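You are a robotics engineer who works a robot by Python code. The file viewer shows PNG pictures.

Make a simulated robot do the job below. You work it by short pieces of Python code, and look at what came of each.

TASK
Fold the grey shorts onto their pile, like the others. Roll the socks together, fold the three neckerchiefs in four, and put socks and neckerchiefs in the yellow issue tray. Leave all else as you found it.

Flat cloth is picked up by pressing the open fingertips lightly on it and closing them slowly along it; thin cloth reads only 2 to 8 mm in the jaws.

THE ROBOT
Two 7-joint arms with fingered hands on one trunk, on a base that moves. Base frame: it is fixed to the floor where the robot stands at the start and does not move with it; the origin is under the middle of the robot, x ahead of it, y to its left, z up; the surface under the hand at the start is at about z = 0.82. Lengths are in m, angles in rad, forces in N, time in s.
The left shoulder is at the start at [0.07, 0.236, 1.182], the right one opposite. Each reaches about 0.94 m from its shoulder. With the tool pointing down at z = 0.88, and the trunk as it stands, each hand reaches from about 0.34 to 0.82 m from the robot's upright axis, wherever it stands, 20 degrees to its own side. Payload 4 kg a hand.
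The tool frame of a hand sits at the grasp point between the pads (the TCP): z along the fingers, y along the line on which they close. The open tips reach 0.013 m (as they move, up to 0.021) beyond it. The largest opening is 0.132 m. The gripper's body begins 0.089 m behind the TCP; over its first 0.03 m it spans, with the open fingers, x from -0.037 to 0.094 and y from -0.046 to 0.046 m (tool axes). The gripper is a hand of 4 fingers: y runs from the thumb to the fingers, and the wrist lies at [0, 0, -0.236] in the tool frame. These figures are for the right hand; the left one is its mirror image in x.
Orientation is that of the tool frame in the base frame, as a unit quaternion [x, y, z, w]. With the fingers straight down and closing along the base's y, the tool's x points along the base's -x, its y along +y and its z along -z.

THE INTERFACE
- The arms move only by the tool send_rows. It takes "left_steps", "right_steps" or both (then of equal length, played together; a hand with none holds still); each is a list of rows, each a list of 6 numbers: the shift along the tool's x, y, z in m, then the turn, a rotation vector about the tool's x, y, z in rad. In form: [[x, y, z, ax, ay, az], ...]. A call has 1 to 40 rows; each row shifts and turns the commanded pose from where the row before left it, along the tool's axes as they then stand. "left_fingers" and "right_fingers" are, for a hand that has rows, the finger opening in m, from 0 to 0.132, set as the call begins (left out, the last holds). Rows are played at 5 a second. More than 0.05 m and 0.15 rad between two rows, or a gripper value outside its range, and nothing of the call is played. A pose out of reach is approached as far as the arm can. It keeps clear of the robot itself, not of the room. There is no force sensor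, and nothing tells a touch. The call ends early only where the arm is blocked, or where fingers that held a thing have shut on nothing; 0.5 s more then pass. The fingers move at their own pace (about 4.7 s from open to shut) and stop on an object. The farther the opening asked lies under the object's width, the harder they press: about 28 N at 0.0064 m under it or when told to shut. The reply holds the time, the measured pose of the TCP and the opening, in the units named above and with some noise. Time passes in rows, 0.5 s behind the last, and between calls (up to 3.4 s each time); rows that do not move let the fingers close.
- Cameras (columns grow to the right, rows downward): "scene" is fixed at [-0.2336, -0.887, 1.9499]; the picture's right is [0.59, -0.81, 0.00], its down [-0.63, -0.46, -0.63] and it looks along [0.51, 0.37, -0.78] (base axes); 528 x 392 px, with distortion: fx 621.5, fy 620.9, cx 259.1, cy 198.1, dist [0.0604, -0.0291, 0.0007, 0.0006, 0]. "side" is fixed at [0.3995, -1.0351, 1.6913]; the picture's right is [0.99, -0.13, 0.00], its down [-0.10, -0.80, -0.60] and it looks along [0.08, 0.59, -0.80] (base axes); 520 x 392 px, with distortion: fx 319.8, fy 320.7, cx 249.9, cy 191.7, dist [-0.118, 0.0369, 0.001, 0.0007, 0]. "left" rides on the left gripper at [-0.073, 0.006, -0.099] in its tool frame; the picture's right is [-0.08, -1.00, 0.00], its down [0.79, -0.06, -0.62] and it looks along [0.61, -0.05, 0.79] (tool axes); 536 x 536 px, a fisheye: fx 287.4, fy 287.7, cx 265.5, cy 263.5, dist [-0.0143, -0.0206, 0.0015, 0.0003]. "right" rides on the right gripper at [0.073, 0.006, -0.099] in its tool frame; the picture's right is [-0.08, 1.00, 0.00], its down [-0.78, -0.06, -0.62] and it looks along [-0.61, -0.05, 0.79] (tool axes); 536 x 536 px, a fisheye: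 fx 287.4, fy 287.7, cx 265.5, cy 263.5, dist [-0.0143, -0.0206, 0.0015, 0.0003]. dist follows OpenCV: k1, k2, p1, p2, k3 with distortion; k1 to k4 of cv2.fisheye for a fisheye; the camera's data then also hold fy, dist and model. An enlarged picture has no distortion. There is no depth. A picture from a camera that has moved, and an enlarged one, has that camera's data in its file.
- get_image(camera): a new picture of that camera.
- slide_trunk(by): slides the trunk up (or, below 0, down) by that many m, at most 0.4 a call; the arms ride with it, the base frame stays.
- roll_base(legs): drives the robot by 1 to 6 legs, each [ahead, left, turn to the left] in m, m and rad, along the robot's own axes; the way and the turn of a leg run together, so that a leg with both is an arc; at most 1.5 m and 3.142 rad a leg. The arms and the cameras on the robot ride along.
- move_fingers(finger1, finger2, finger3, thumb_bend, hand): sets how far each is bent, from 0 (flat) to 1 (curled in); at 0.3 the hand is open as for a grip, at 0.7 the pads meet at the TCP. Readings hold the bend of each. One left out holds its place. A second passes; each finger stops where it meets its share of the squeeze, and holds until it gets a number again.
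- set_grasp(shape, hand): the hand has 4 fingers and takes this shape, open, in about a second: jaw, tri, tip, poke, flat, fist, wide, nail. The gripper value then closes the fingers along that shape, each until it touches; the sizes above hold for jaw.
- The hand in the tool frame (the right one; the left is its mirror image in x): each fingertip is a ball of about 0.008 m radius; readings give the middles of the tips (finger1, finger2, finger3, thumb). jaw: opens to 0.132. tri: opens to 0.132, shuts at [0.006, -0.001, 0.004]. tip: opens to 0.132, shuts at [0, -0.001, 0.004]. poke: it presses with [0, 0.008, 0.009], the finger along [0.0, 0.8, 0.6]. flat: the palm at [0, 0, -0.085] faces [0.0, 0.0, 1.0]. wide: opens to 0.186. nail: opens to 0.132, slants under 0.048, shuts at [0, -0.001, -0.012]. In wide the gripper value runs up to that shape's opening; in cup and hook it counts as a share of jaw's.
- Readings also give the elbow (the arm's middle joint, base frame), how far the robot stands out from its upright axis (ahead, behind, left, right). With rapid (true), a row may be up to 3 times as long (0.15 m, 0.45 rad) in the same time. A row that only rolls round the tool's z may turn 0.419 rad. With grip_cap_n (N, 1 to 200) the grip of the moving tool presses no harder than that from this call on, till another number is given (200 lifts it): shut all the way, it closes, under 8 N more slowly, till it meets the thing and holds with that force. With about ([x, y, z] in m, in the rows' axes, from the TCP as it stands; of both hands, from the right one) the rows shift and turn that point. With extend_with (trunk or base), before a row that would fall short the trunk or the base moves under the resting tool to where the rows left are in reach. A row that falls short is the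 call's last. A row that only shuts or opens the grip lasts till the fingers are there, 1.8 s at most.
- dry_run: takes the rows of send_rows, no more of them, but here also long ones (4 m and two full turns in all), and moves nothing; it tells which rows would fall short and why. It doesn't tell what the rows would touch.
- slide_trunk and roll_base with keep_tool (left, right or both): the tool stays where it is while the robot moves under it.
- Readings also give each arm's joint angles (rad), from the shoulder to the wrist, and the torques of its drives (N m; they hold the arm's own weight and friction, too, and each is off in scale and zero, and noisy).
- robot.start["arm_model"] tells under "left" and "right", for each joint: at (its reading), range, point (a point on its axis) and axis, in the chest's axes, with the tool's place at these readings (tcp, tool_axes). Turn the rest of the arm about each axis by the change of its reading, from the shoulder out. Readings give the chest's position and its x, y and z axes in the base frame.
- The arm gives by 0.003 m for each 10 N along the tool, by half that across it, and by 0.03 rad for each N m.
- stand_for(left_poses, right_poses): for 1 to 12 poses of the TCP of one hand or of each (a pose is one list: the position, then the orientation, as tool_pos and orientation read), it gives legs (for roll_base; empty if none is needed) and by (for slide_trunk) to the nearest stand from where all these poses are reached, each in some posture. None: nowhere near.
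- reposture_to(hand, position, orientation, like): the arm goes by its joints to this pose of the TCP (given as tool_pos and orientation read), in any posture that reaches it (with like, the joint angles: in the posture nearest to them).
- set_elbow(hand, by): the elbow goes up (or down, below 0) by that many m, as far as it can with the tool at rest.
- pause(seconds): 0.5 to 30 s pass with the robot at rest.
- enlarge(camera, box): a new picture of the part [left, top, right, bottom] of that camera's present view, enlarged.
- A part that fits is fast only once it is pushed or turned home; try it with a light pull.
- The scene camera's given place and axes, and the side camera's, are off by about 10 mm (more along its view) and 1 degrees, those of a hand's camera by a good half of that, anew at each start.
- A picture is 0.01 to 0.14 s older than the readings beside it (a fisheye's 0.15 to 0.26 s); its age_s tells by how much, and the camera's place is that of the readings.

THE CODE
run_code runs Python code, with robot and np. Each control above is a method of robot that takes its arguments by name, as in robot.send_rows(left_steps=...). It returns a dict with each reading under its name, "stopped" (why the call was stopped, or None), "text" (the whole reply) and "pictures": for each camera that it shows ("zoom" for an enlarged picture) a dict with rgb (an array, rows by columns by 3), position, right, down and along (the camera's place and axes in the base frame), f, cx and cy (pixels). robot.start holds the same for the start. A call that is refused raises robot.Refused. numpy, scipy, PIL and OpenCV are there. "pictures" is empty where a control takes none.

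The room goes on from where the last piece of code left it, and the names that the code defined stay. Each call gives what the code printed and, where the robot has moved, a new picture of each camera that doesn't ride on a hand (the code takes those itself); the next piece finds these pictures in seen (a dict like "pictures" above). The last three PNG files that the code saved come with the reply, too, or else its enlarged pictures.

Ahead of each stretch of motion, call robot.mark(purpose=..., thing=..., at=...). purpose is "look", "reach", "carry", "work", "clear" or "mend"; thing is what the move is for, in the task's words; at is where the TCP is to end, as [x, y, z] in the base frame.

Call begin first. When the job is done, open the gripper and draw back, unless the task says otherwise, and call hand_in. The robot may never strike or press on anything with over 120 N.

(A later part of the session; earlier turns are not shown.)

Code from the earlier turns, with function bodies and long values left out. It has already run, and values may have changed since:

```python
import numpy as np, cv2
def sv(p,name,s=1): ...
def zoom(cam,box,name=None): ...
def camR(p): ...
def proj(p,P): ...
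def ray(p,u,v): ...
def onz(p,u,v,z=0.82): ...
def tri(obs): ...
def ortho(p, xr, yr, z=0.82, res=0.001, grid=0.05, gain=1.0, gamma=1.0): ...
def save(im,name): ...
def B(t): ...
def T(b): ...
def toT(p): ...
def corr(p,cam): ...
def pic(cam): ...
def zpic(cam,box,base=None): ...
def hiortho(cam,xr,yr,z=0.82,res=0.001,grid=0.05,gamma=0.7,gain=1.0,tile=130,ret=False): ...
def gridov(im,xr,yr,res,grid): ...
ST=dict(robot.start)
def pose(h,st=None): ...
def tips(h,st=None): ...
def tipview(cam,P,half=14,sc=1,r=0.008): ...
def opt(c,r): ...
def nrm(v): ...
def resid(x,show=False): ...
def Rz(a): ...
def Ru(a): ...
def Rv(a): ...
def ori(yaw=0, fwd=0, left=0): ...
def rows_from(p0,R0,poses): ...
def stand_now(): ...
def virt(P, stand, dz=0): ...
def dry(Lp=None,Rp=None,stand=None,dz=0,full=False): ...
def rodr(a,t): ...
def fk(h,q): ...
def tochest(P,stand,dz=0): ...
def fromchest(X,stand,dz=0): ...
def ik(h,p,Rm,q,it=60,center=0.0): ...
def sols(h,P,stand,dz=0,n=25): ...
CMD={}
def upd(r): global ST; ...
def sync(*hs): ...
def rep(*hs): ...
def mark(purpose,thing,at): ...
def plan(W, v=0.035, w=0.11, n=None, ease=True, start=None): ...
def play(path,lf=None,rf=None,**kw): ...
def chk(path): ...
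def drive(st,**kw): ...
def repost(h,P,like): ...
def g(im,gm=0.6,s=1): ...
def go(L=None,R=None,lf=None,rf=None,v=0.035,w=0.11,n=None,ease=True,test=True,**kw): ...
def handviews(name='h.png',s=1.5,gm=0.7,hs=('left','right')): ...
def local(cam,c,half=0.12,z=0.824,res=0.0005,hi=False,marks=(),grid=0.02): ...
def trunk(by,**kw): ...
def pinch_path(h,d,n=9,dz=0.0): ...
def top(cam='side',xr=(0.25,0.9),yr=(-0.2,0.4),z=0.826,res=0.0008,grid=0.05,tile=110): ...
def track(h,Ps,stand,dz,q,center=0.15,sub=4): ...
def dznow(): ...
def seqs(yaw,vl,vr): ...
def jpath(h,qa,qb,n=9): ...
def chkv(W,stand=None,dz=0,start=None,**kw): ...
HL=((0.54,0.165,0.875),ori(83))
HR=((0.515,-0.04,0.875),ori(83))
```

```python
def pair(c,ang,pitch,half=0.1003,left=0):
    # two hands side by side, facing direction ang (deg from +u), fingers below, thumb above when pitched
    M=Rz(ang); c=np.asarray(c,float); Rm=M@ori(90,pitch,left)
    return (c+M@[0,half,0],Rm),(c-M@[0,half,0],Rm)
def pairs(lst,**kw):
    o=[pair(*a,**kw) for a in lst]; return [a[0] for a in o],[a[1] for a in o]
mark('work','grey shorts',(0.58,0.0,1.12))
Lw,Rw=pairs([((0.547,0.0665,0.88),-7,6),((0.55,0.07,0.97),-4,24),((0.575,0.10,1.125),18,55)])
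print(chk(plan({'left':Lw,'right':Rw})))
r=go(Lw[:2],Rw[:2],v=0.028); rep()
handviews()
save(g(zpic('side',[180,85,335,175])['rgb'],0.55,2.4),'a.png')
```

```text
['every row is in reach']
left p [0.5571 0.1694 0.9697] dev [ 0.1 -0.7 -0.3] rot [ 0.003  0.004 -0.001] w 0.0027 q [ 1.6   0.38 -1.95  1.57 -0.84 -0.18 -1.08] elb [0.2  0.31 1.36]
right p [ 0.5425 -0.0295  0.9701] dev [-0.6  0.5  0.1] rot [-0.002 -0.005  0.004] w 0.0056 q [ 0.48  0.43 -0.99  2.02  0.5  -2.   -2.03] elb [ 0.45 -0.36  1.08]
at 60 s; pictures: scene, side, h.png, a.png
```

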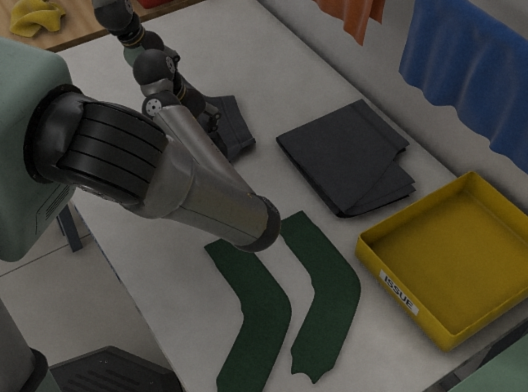

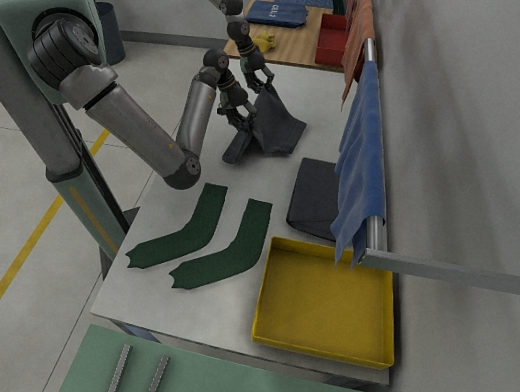

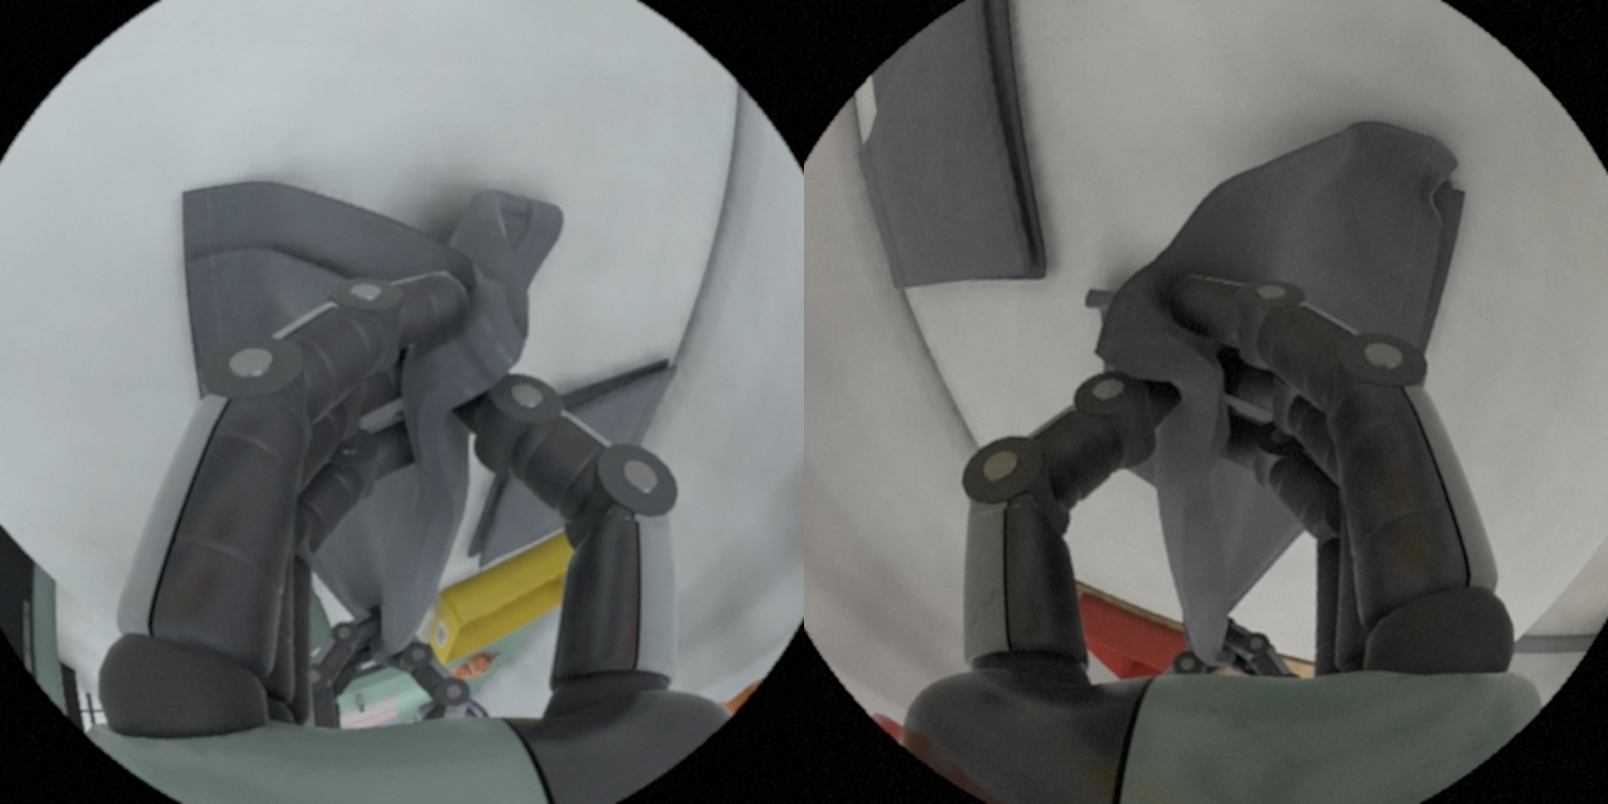

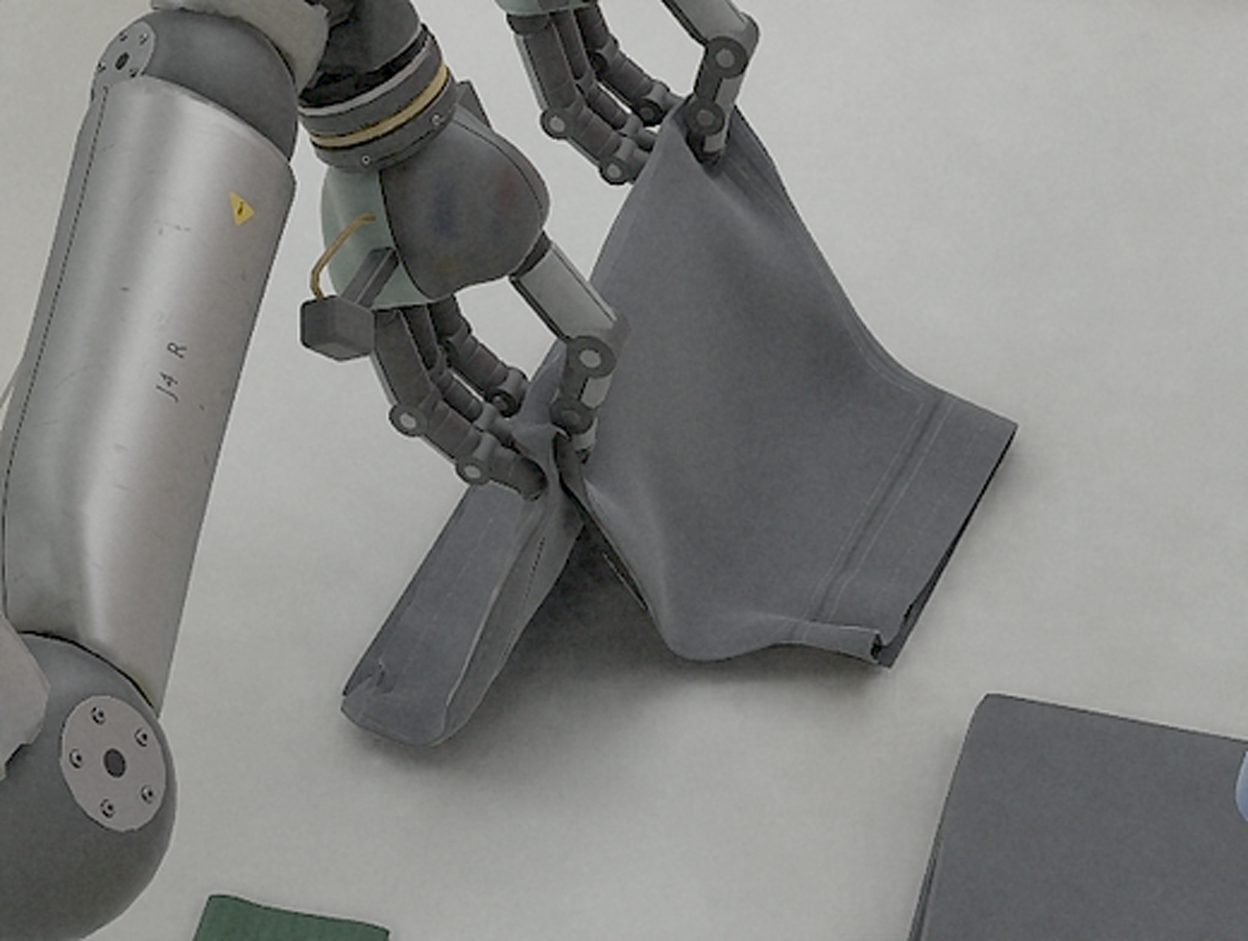

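```python
r=go(Lw[2:],Rw[2:],v=0.028); rep()
S3=(0.07,-0.155,0)
mark('carry','grey shorts',(0.66,-0.2,1.125))
r=drive(S3); rep()
handviews()
save(np.hstack([g(zpic('side',[200,60,380,240])['rgb'],0.55,1.6)[:620],g(zpic('scene',[170,0,430,260])['rgb'],0.55,1.6)[:620]]),'a.png')
```

```text
left p [0.5446 0.1959 1.1256] dev [0.6 0.5 0.6] rot [ 0.001  0.007 -0.001] w 0.0023 q [ 1.71  0.61 -1.86  2.08 -0.83 -0.86 -0.63] elb [0.13 0.35 1.4 ]
right p [0.604  0.0055 1.126 ] dev [-2.   0.9  1. ] rot [-0.004 -0.005  0.002] w 0.0052 q [ 0.83  0.65 -1.2   2.26  0.17 -1.83 -1.9 ] elb [ 0.53 -0.38  1.18]
stand [ 0.0657 -0.1517  0.4903]
left p [ 0.6954 -0.0954  1.1256] dev [0. 0. 0.] rot [0. 0. 0.] w 0.0022 q [ 1.71  0.61 -1.86  2.08 -0.83 -0.86 -0.63] elb [0.44 0.26 1.4 ]
right p [ 0.6394 -0.2866  1.1259] dev [0. 0. 0.] rot [0. 0. 0.] w 0.005 q [ 0.83  0.65 -1.2   2.26  0.17 -1.83 -1.89] elb [ 0.37 -0.57  1.18]
at 67 s; pictures: scene, side, h.png, a.png
```

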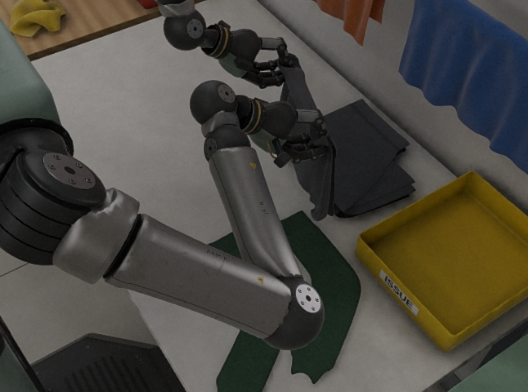

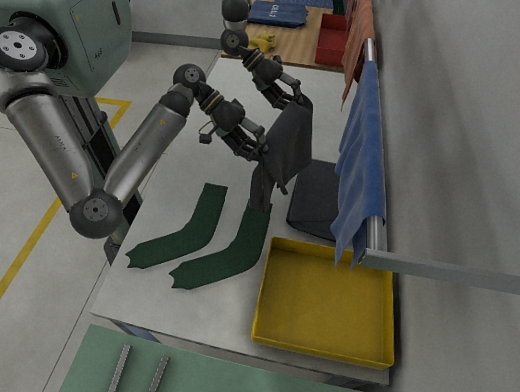

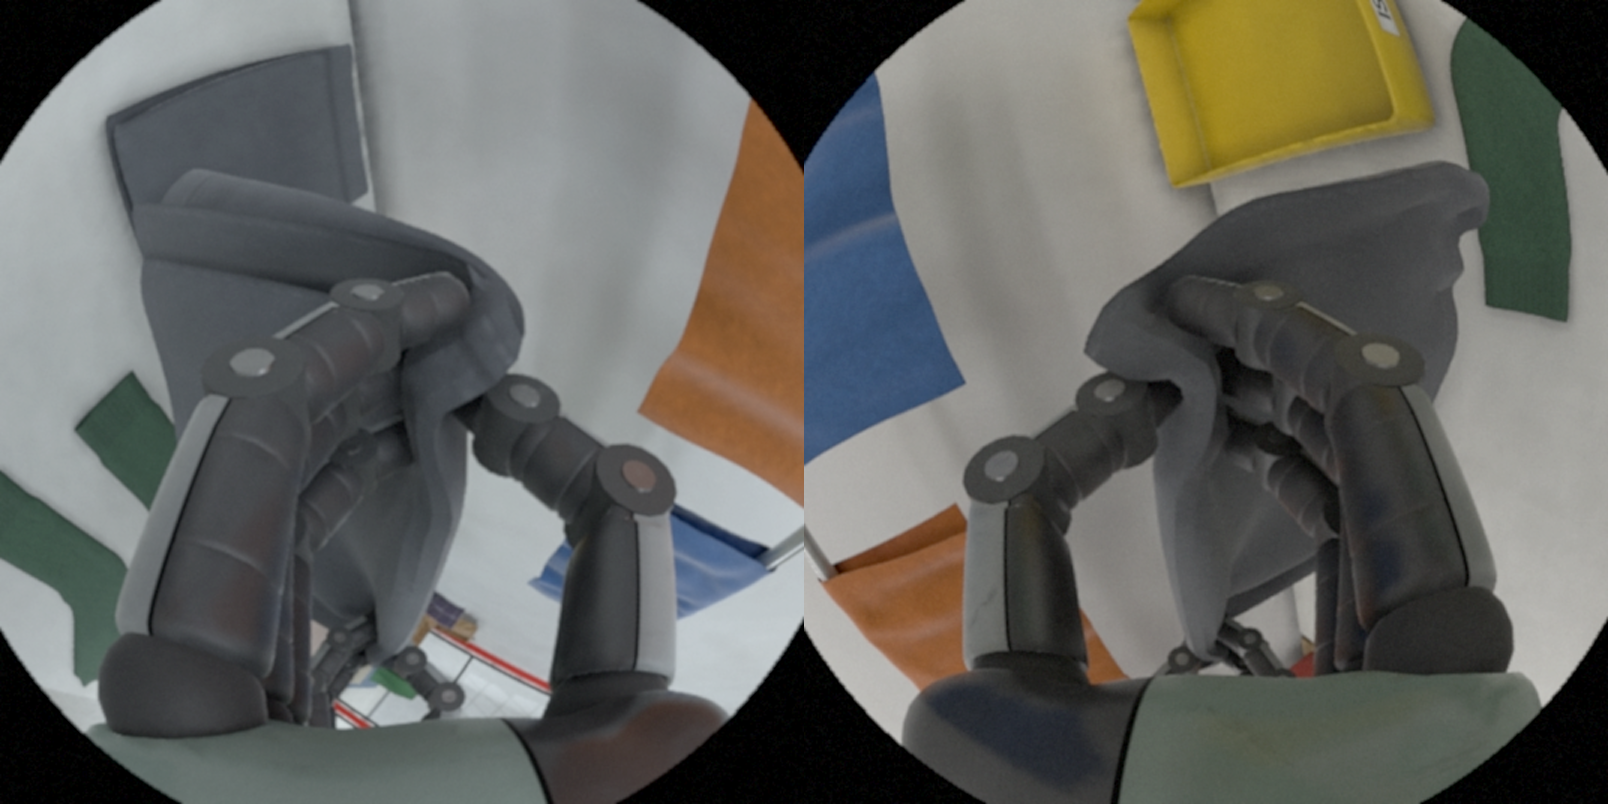

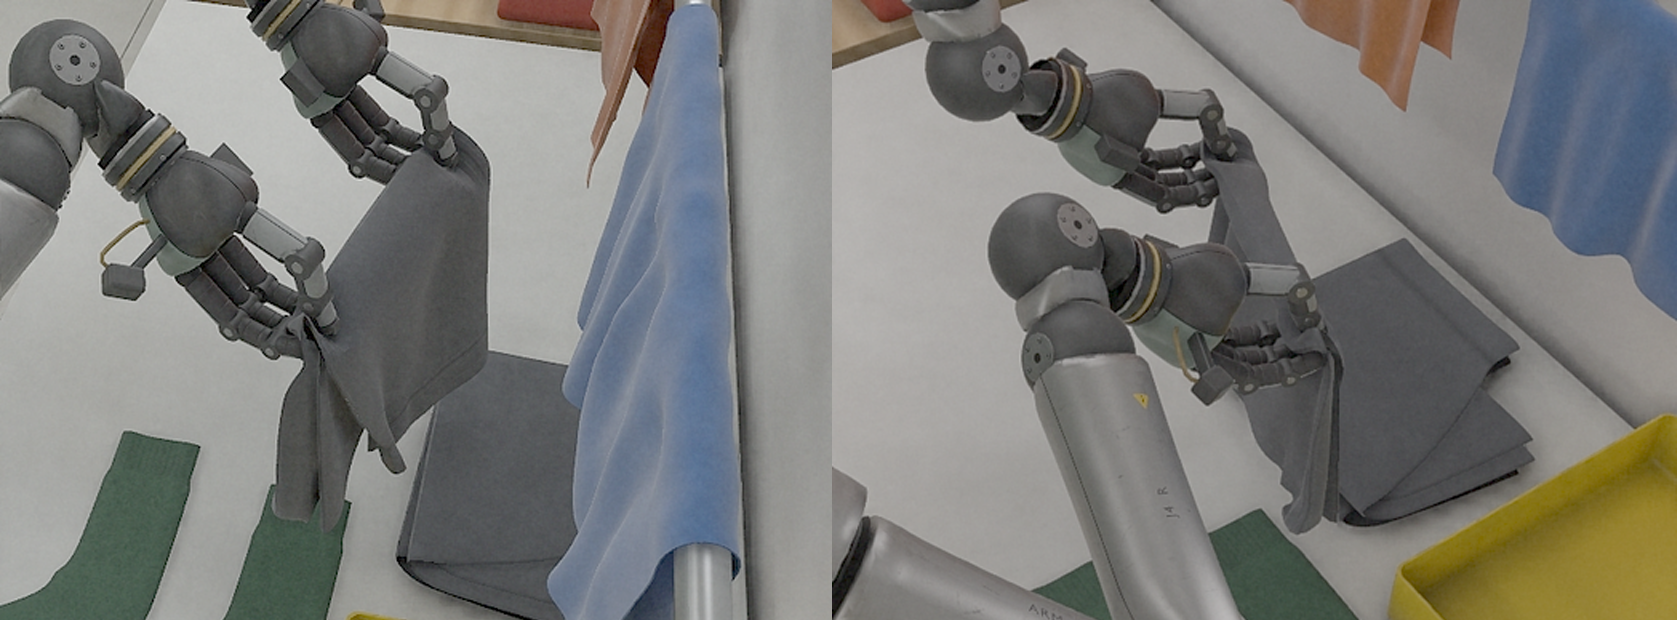

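```python
pl,pr,psc,psd=pic('left'),pic('right'),pic('scene'),pic('side')
zs=zpic('side',[200,60,380,240]); zc=zpic('scene',[170,0,430,260])
KEEP1=dict(pl=pl,pr=pr,zs=zs,zc=zc)
print('waist L',tri([(zs,488/1.6,370/1.6),(pl,190/1.5,172/1.5)]))
print('orange FR',tri([(zc,(1406-832)/1.6,110/1.6),(pl,638/1.5,411/1.5),(zs,588/1.6,187/1.6)]))
print('blue FL',tri([(zc,(1494-832)/1.6,174/1.6),(pr,(965-804)/1.5,383/1.5)]))
print('orange BR',tri([(zc,(1452-832)/1.6,59/1.6),(pr,(958-804)/1.5,505/1.5)]))
print('orange top R',tri([(pr,(826-804)/1.5,580/1.5),(psd,369.5,38.5)]))
print('blue top L',tri([(pl,768/1.5,568/1.5),(psd,370,62)]))
def onu(p,a,b,u):
    w=ray(p,a,b);o=p['position'];return o+w*(u-o[0])/w[0]
def elev(cam,u,yr,zr,res=0.001,p=None):
    p=p or pic(cam); ys=np.arange(yr[1],yr[0],-res); zs_=np.arange(zr[1],zr[0],-res)
    Zg,Y=np.meshgrid(zs_,ys,indexing='ij'); uv=proj(p,np.stack([np.full_like(Y,u),Y,Zg],-1)).astype(np.float32)
    return gridov(g(cv2.remap(p['rgb'],uv[...,0],uv[...,1],cv2.INTER_CUBIC),0.7),zr,yr,res,0.05)
save(np.vstack([elev(c,0.82,(-0.7,0.7),(1.1,1.45)) for c in('scene','left','right')]),'a.png')
```

```text
waist L (array([ 0.7774, -0.0869,  0.882 ]), [0.0020043061468892624, 0.0020043061468890014])
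orange FR (array([ 0.8102, -0.1907,  1.1985]), [0.0002902455634659997, 0.00016652898484572623, 0.00025897276914483295])
blue FL (array([ 0.8201, -0.2785,  1.1979]), [0.007132544031748951, 0.007132544031748863])
orange BR (array([ 0.8345, -0.1966,  1.2456]), [0.007639670337528625, 0.007639670337528511])
orange top R (array([ 0.8228, -0.1888,  1.3887]), [0.004224910552192888, 0.004224910552192716])
blue top L (array([ 0.8231, -0.2956,  1.3909]), [0.003501121520370194, 0.003501121520370198])
at 67 s; pictures: a.png
```

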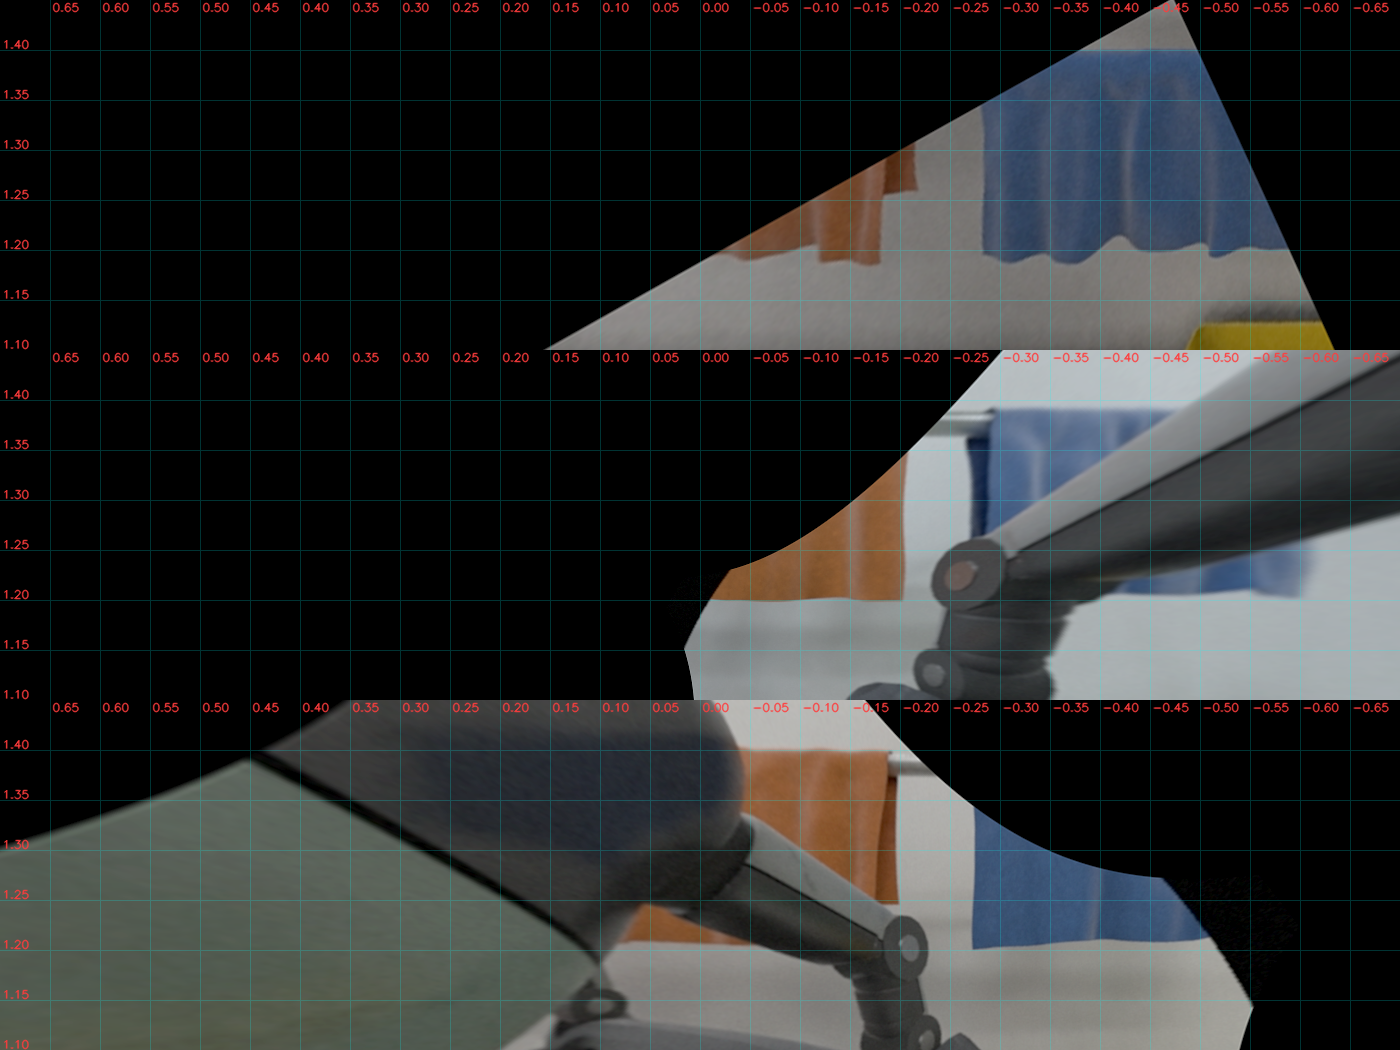

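```python
mark('carry','grey shorts',(0.93,-0.056,1.115))
Lw,Rw=pairs([((0.77,-0.168,1.118),-6,80),((0.925,-0.157,1.113),-1.5,83)])
L2,R2=pairs([((0.91,-0.157,1.06),-1.5,80),((0.83,-0.157,0.95),-1.5,70),((0.76,-0.157,0.868),-1.5,55)])
print(chk(plan({'left':Lw+L2,'right':Rw+R2})))
r=go(Lw,Rw,v=0.026); rep()
handviews()
save(np.hstack([g(zpic('side',[240,80,400,240])['rgb'],0.55,1.6)[:620],g(zpic('scene',[250,10,470,230])['rgb'],0.55,1.6)[:620]]),'a.png')
```

```text
['every row is in reach']
left p [ 0.9274 -0.0585  1.1132] dev [-0.2 -1.7  0.2] rot [-0.002  0.001 -0.003] w 0.0022 q [ 1.53  0.31 -2.19  1.25  0.23 -0.91 -1.16] elb [0.47 0.17 1.33]
right p [ 0.9231 -0.255   1.1143] dev [0.8 2.2 1.3] rot [-0.001  0.002  0.006] w 0.005 q [ 1.61  0.29 -2.3   1.3   0.09 -0.99 -0.96] elb [ 0.48 -0.46  1.36]
at 72 s; pictures: scene, side, h.png, a.png
```

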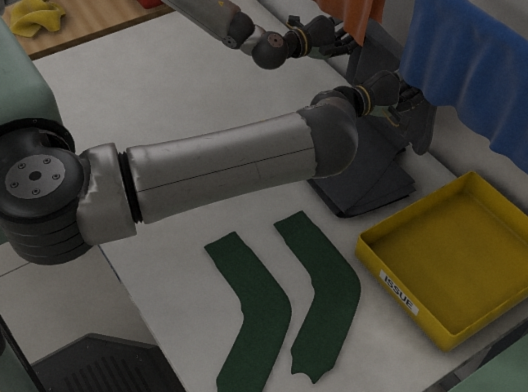

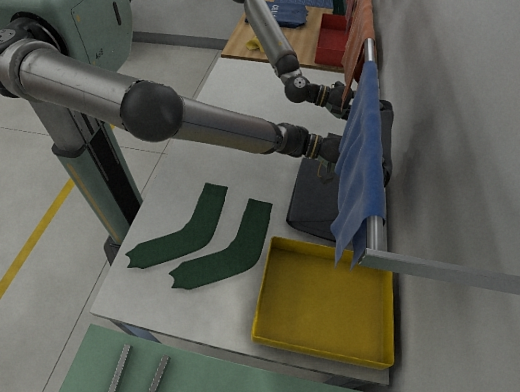

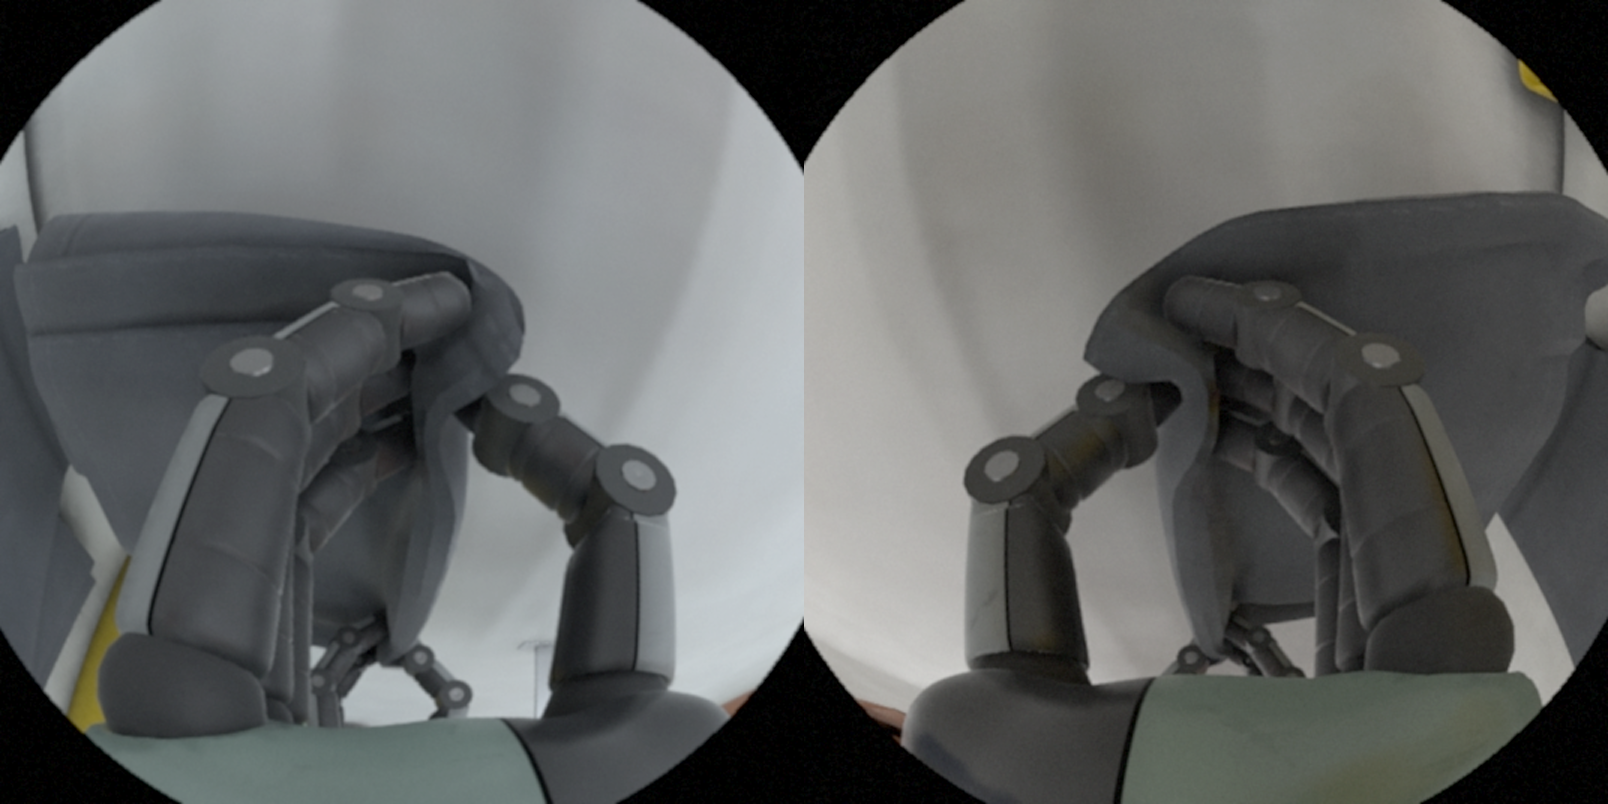

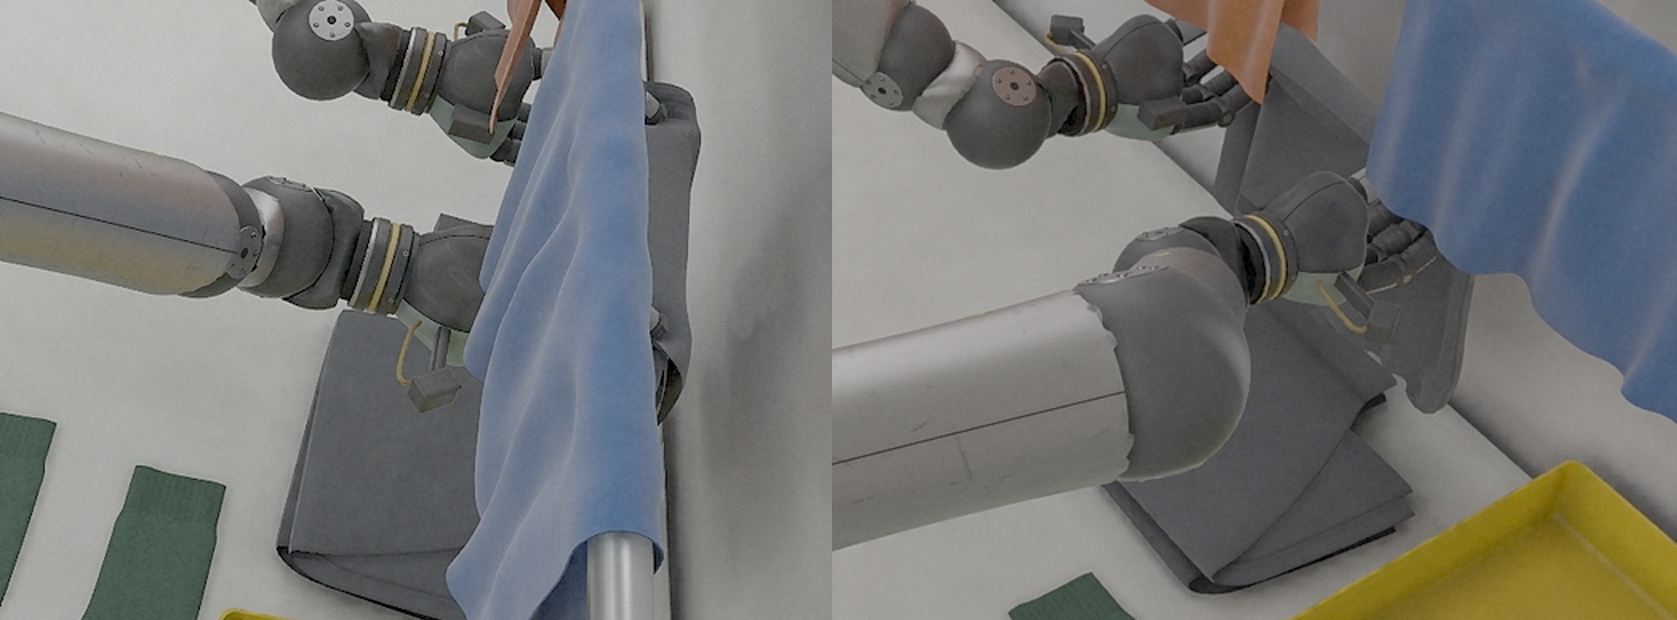

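```python
mark('carry','grey shorts',(0.76,-0.056,0.868))
Lw,Rw=pairs([((0.925,-0.157,1.05),-1.5,81),((0.885,-0.157,0.995),-1.5,76),((0.825,-0.157,0.94),-1.5,68),((0.77,-0.157,0.885),-1.5,58)])
r=go(Lw,Rw,v=0.02); rep()
handviews()
save(np.hstack([g(zpic('side',[240,110,390,260])['rgb'],0.55,1.6)[:620],g(zpic('scene',[250,50,450,250])['rgb'],0.55,1.6)[:620]]),'a.png')
```

```text
left p [ 0.7724 -0.0589  0.8859] dev [-0.2 -2.2  0.9] rot [-0.003 -0.004 -0.005] w 0.0023 q [ 1.25  0.39 -2.12  1.43  0.03 -0.95 -1.11] elb [0.44 0.19 1.25]
right p [ 0.7683 -0.2559  0.8859] dev [1.  1.3 0.9] rot [-0.003 -0.011  0.005] w 0.0052 q [ 1.25  0.41 -2.13  1.46  0.   -1.02 -1.05] elb [ 0.45 -0.5   1.25]
at 77 s; pictures: scene, side, h.png, a.png
```

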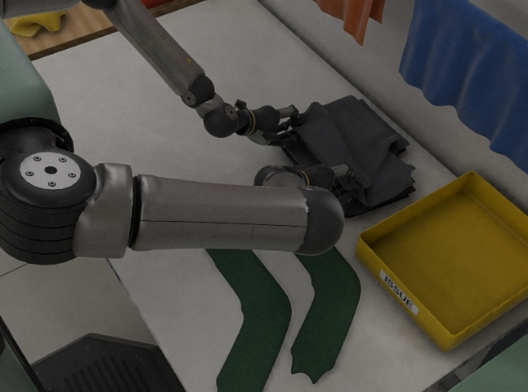

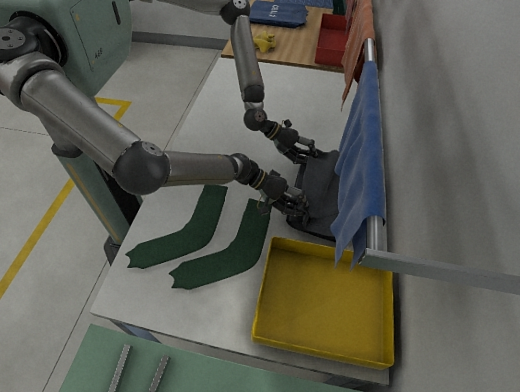

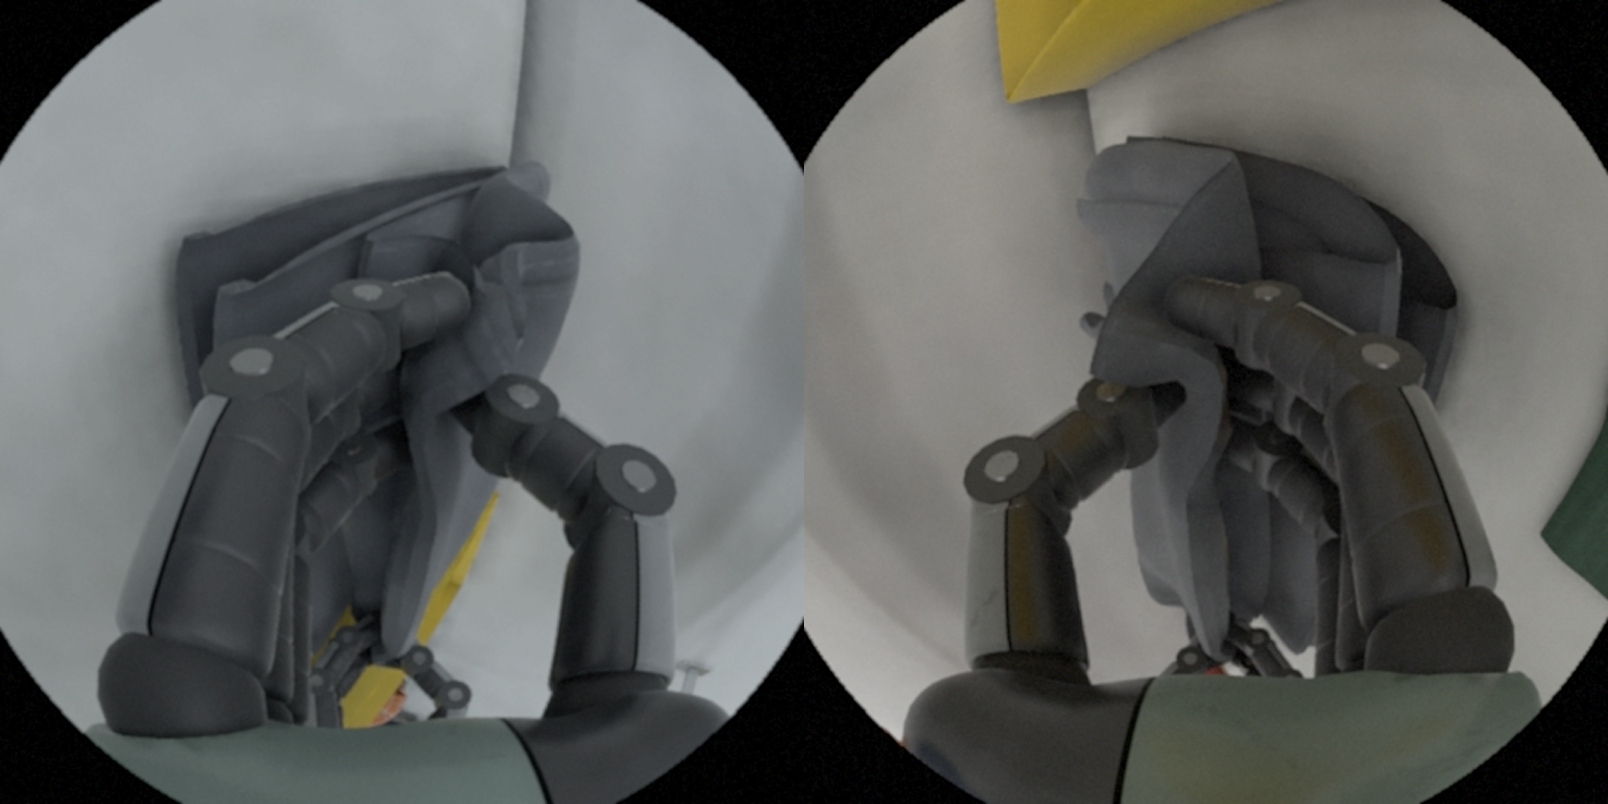

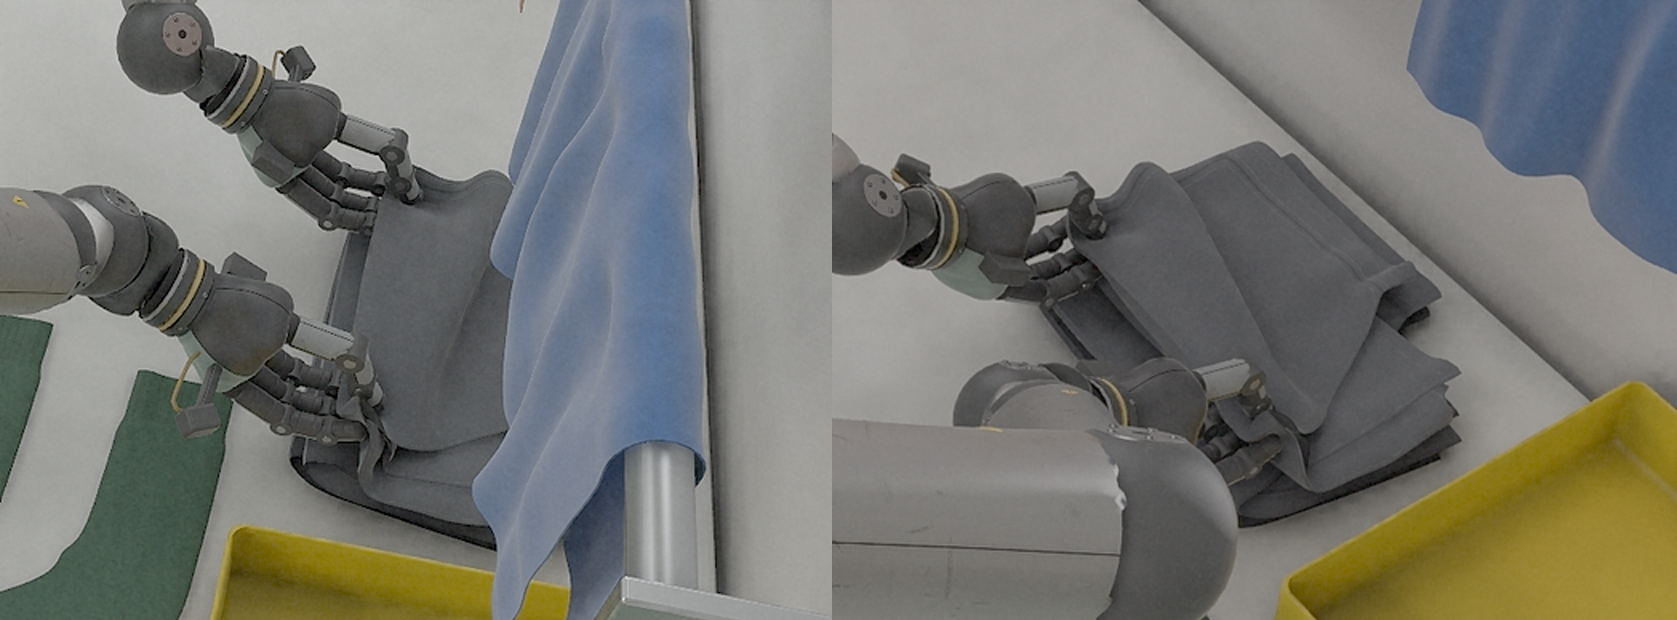

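```python
Lw,Rw=pairs([((0.738,-0.157,0.875),-2,62)])
r=go(Lw,Rw,v=0.015); rep()
save(np.hstack([g(zpic('side',[240,110,390,260])['rgb'],0.55,1.6)[:620],g(zpic('scene',[250,50,450,250])['rgb'],0.55,1.6)[:620]]),'a.png')
handviews()
```

```text
left p [ 0.7426 -0.0589  0.8765] dev [ 1.1 -2.1  1.5] rot [ 0.003  0.001 -0.004] w 0.0023 q [ 1.26  0.36 -2.29  1.48  0.25 -1.05 -1.15] elb [0.45 0.19 1.24]
right p [ 0.7366 -0.256   0.876 ] dev [2.1 1.2 1. ] rot [ 0.005 -0.001  0.004] w 0.0052 q [ 1.27  0.37 -2.3   1.52  0.19 -1.13 -1.05] elb [ 0.45 -0.49  1.25]
at 78 s; pictures: scene, side, a.png, h.png
```

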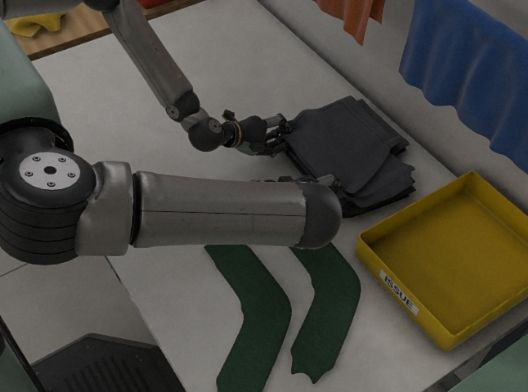

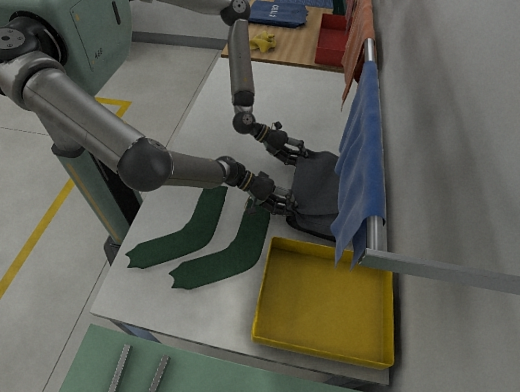

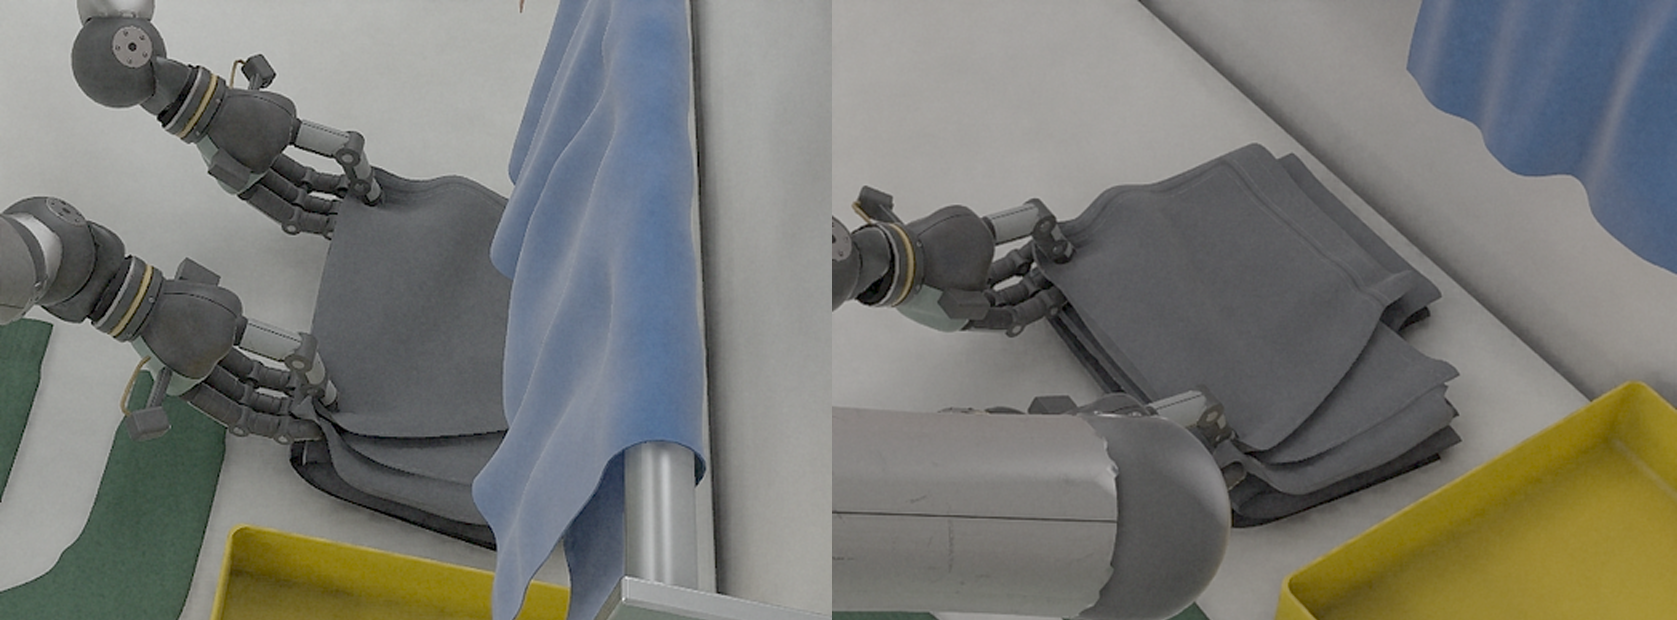

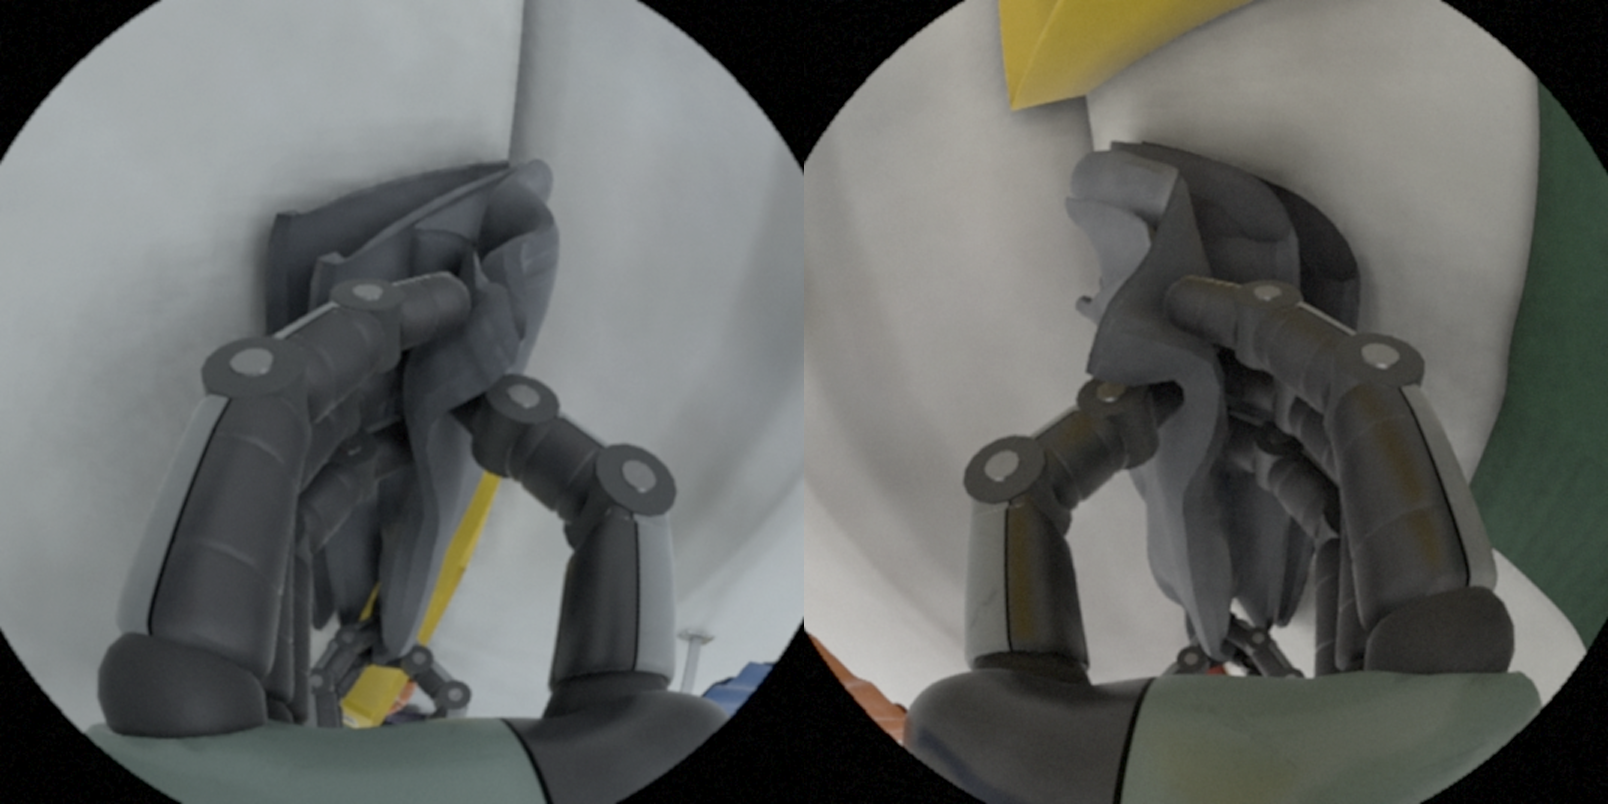

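```python
mark('clear','grey shorts',(0.65,-0.06,0.91))
Lw,Rw=pairs([((0.733,-0.157,0.877),-2,62)])
r=go(Lw,Rw,lf=0.036,rf=0.036,n=5,ease=False)
Lw,Rw=pairs([((0.695,-0.157,0.882),-2,60),((0.645,-0.157,0.915),-2,50)])
r=go(Lw,Rw,v=0.02); rep()
save(np.hstack([g(zpic('side',[240,110,390,260])['rgb'],0.55,1.6)[:620],g(zpic('scene',[250,50,450,250])['rgb'],0.55,1.6)[:620]]),'a.png')
handviews()
```

```text
left p [ 0.6483 -0.0576  0.9159] dev [-0.2 -0.8  0.9] rot [-0.002 -0.001 -0.002] w 0.0364 q [ 1.18  0.61 -1.94  1.9  -0.2  -1.19 -1.11] elb [0.41 0.26 1.24]
right p [ 0.642  -0.2569  0.9144] dev [ 0.5  0.3 -0.6] rot [-0.002  0.002  0.003] w 0.0367 q [ 1.11  0.64 -1.86  1.92 -0.21 -1.27 -1.12] elb [ 0.4  -0.57  1.23]
at 82 s; pictures: scene, side, a.png, h.png
```

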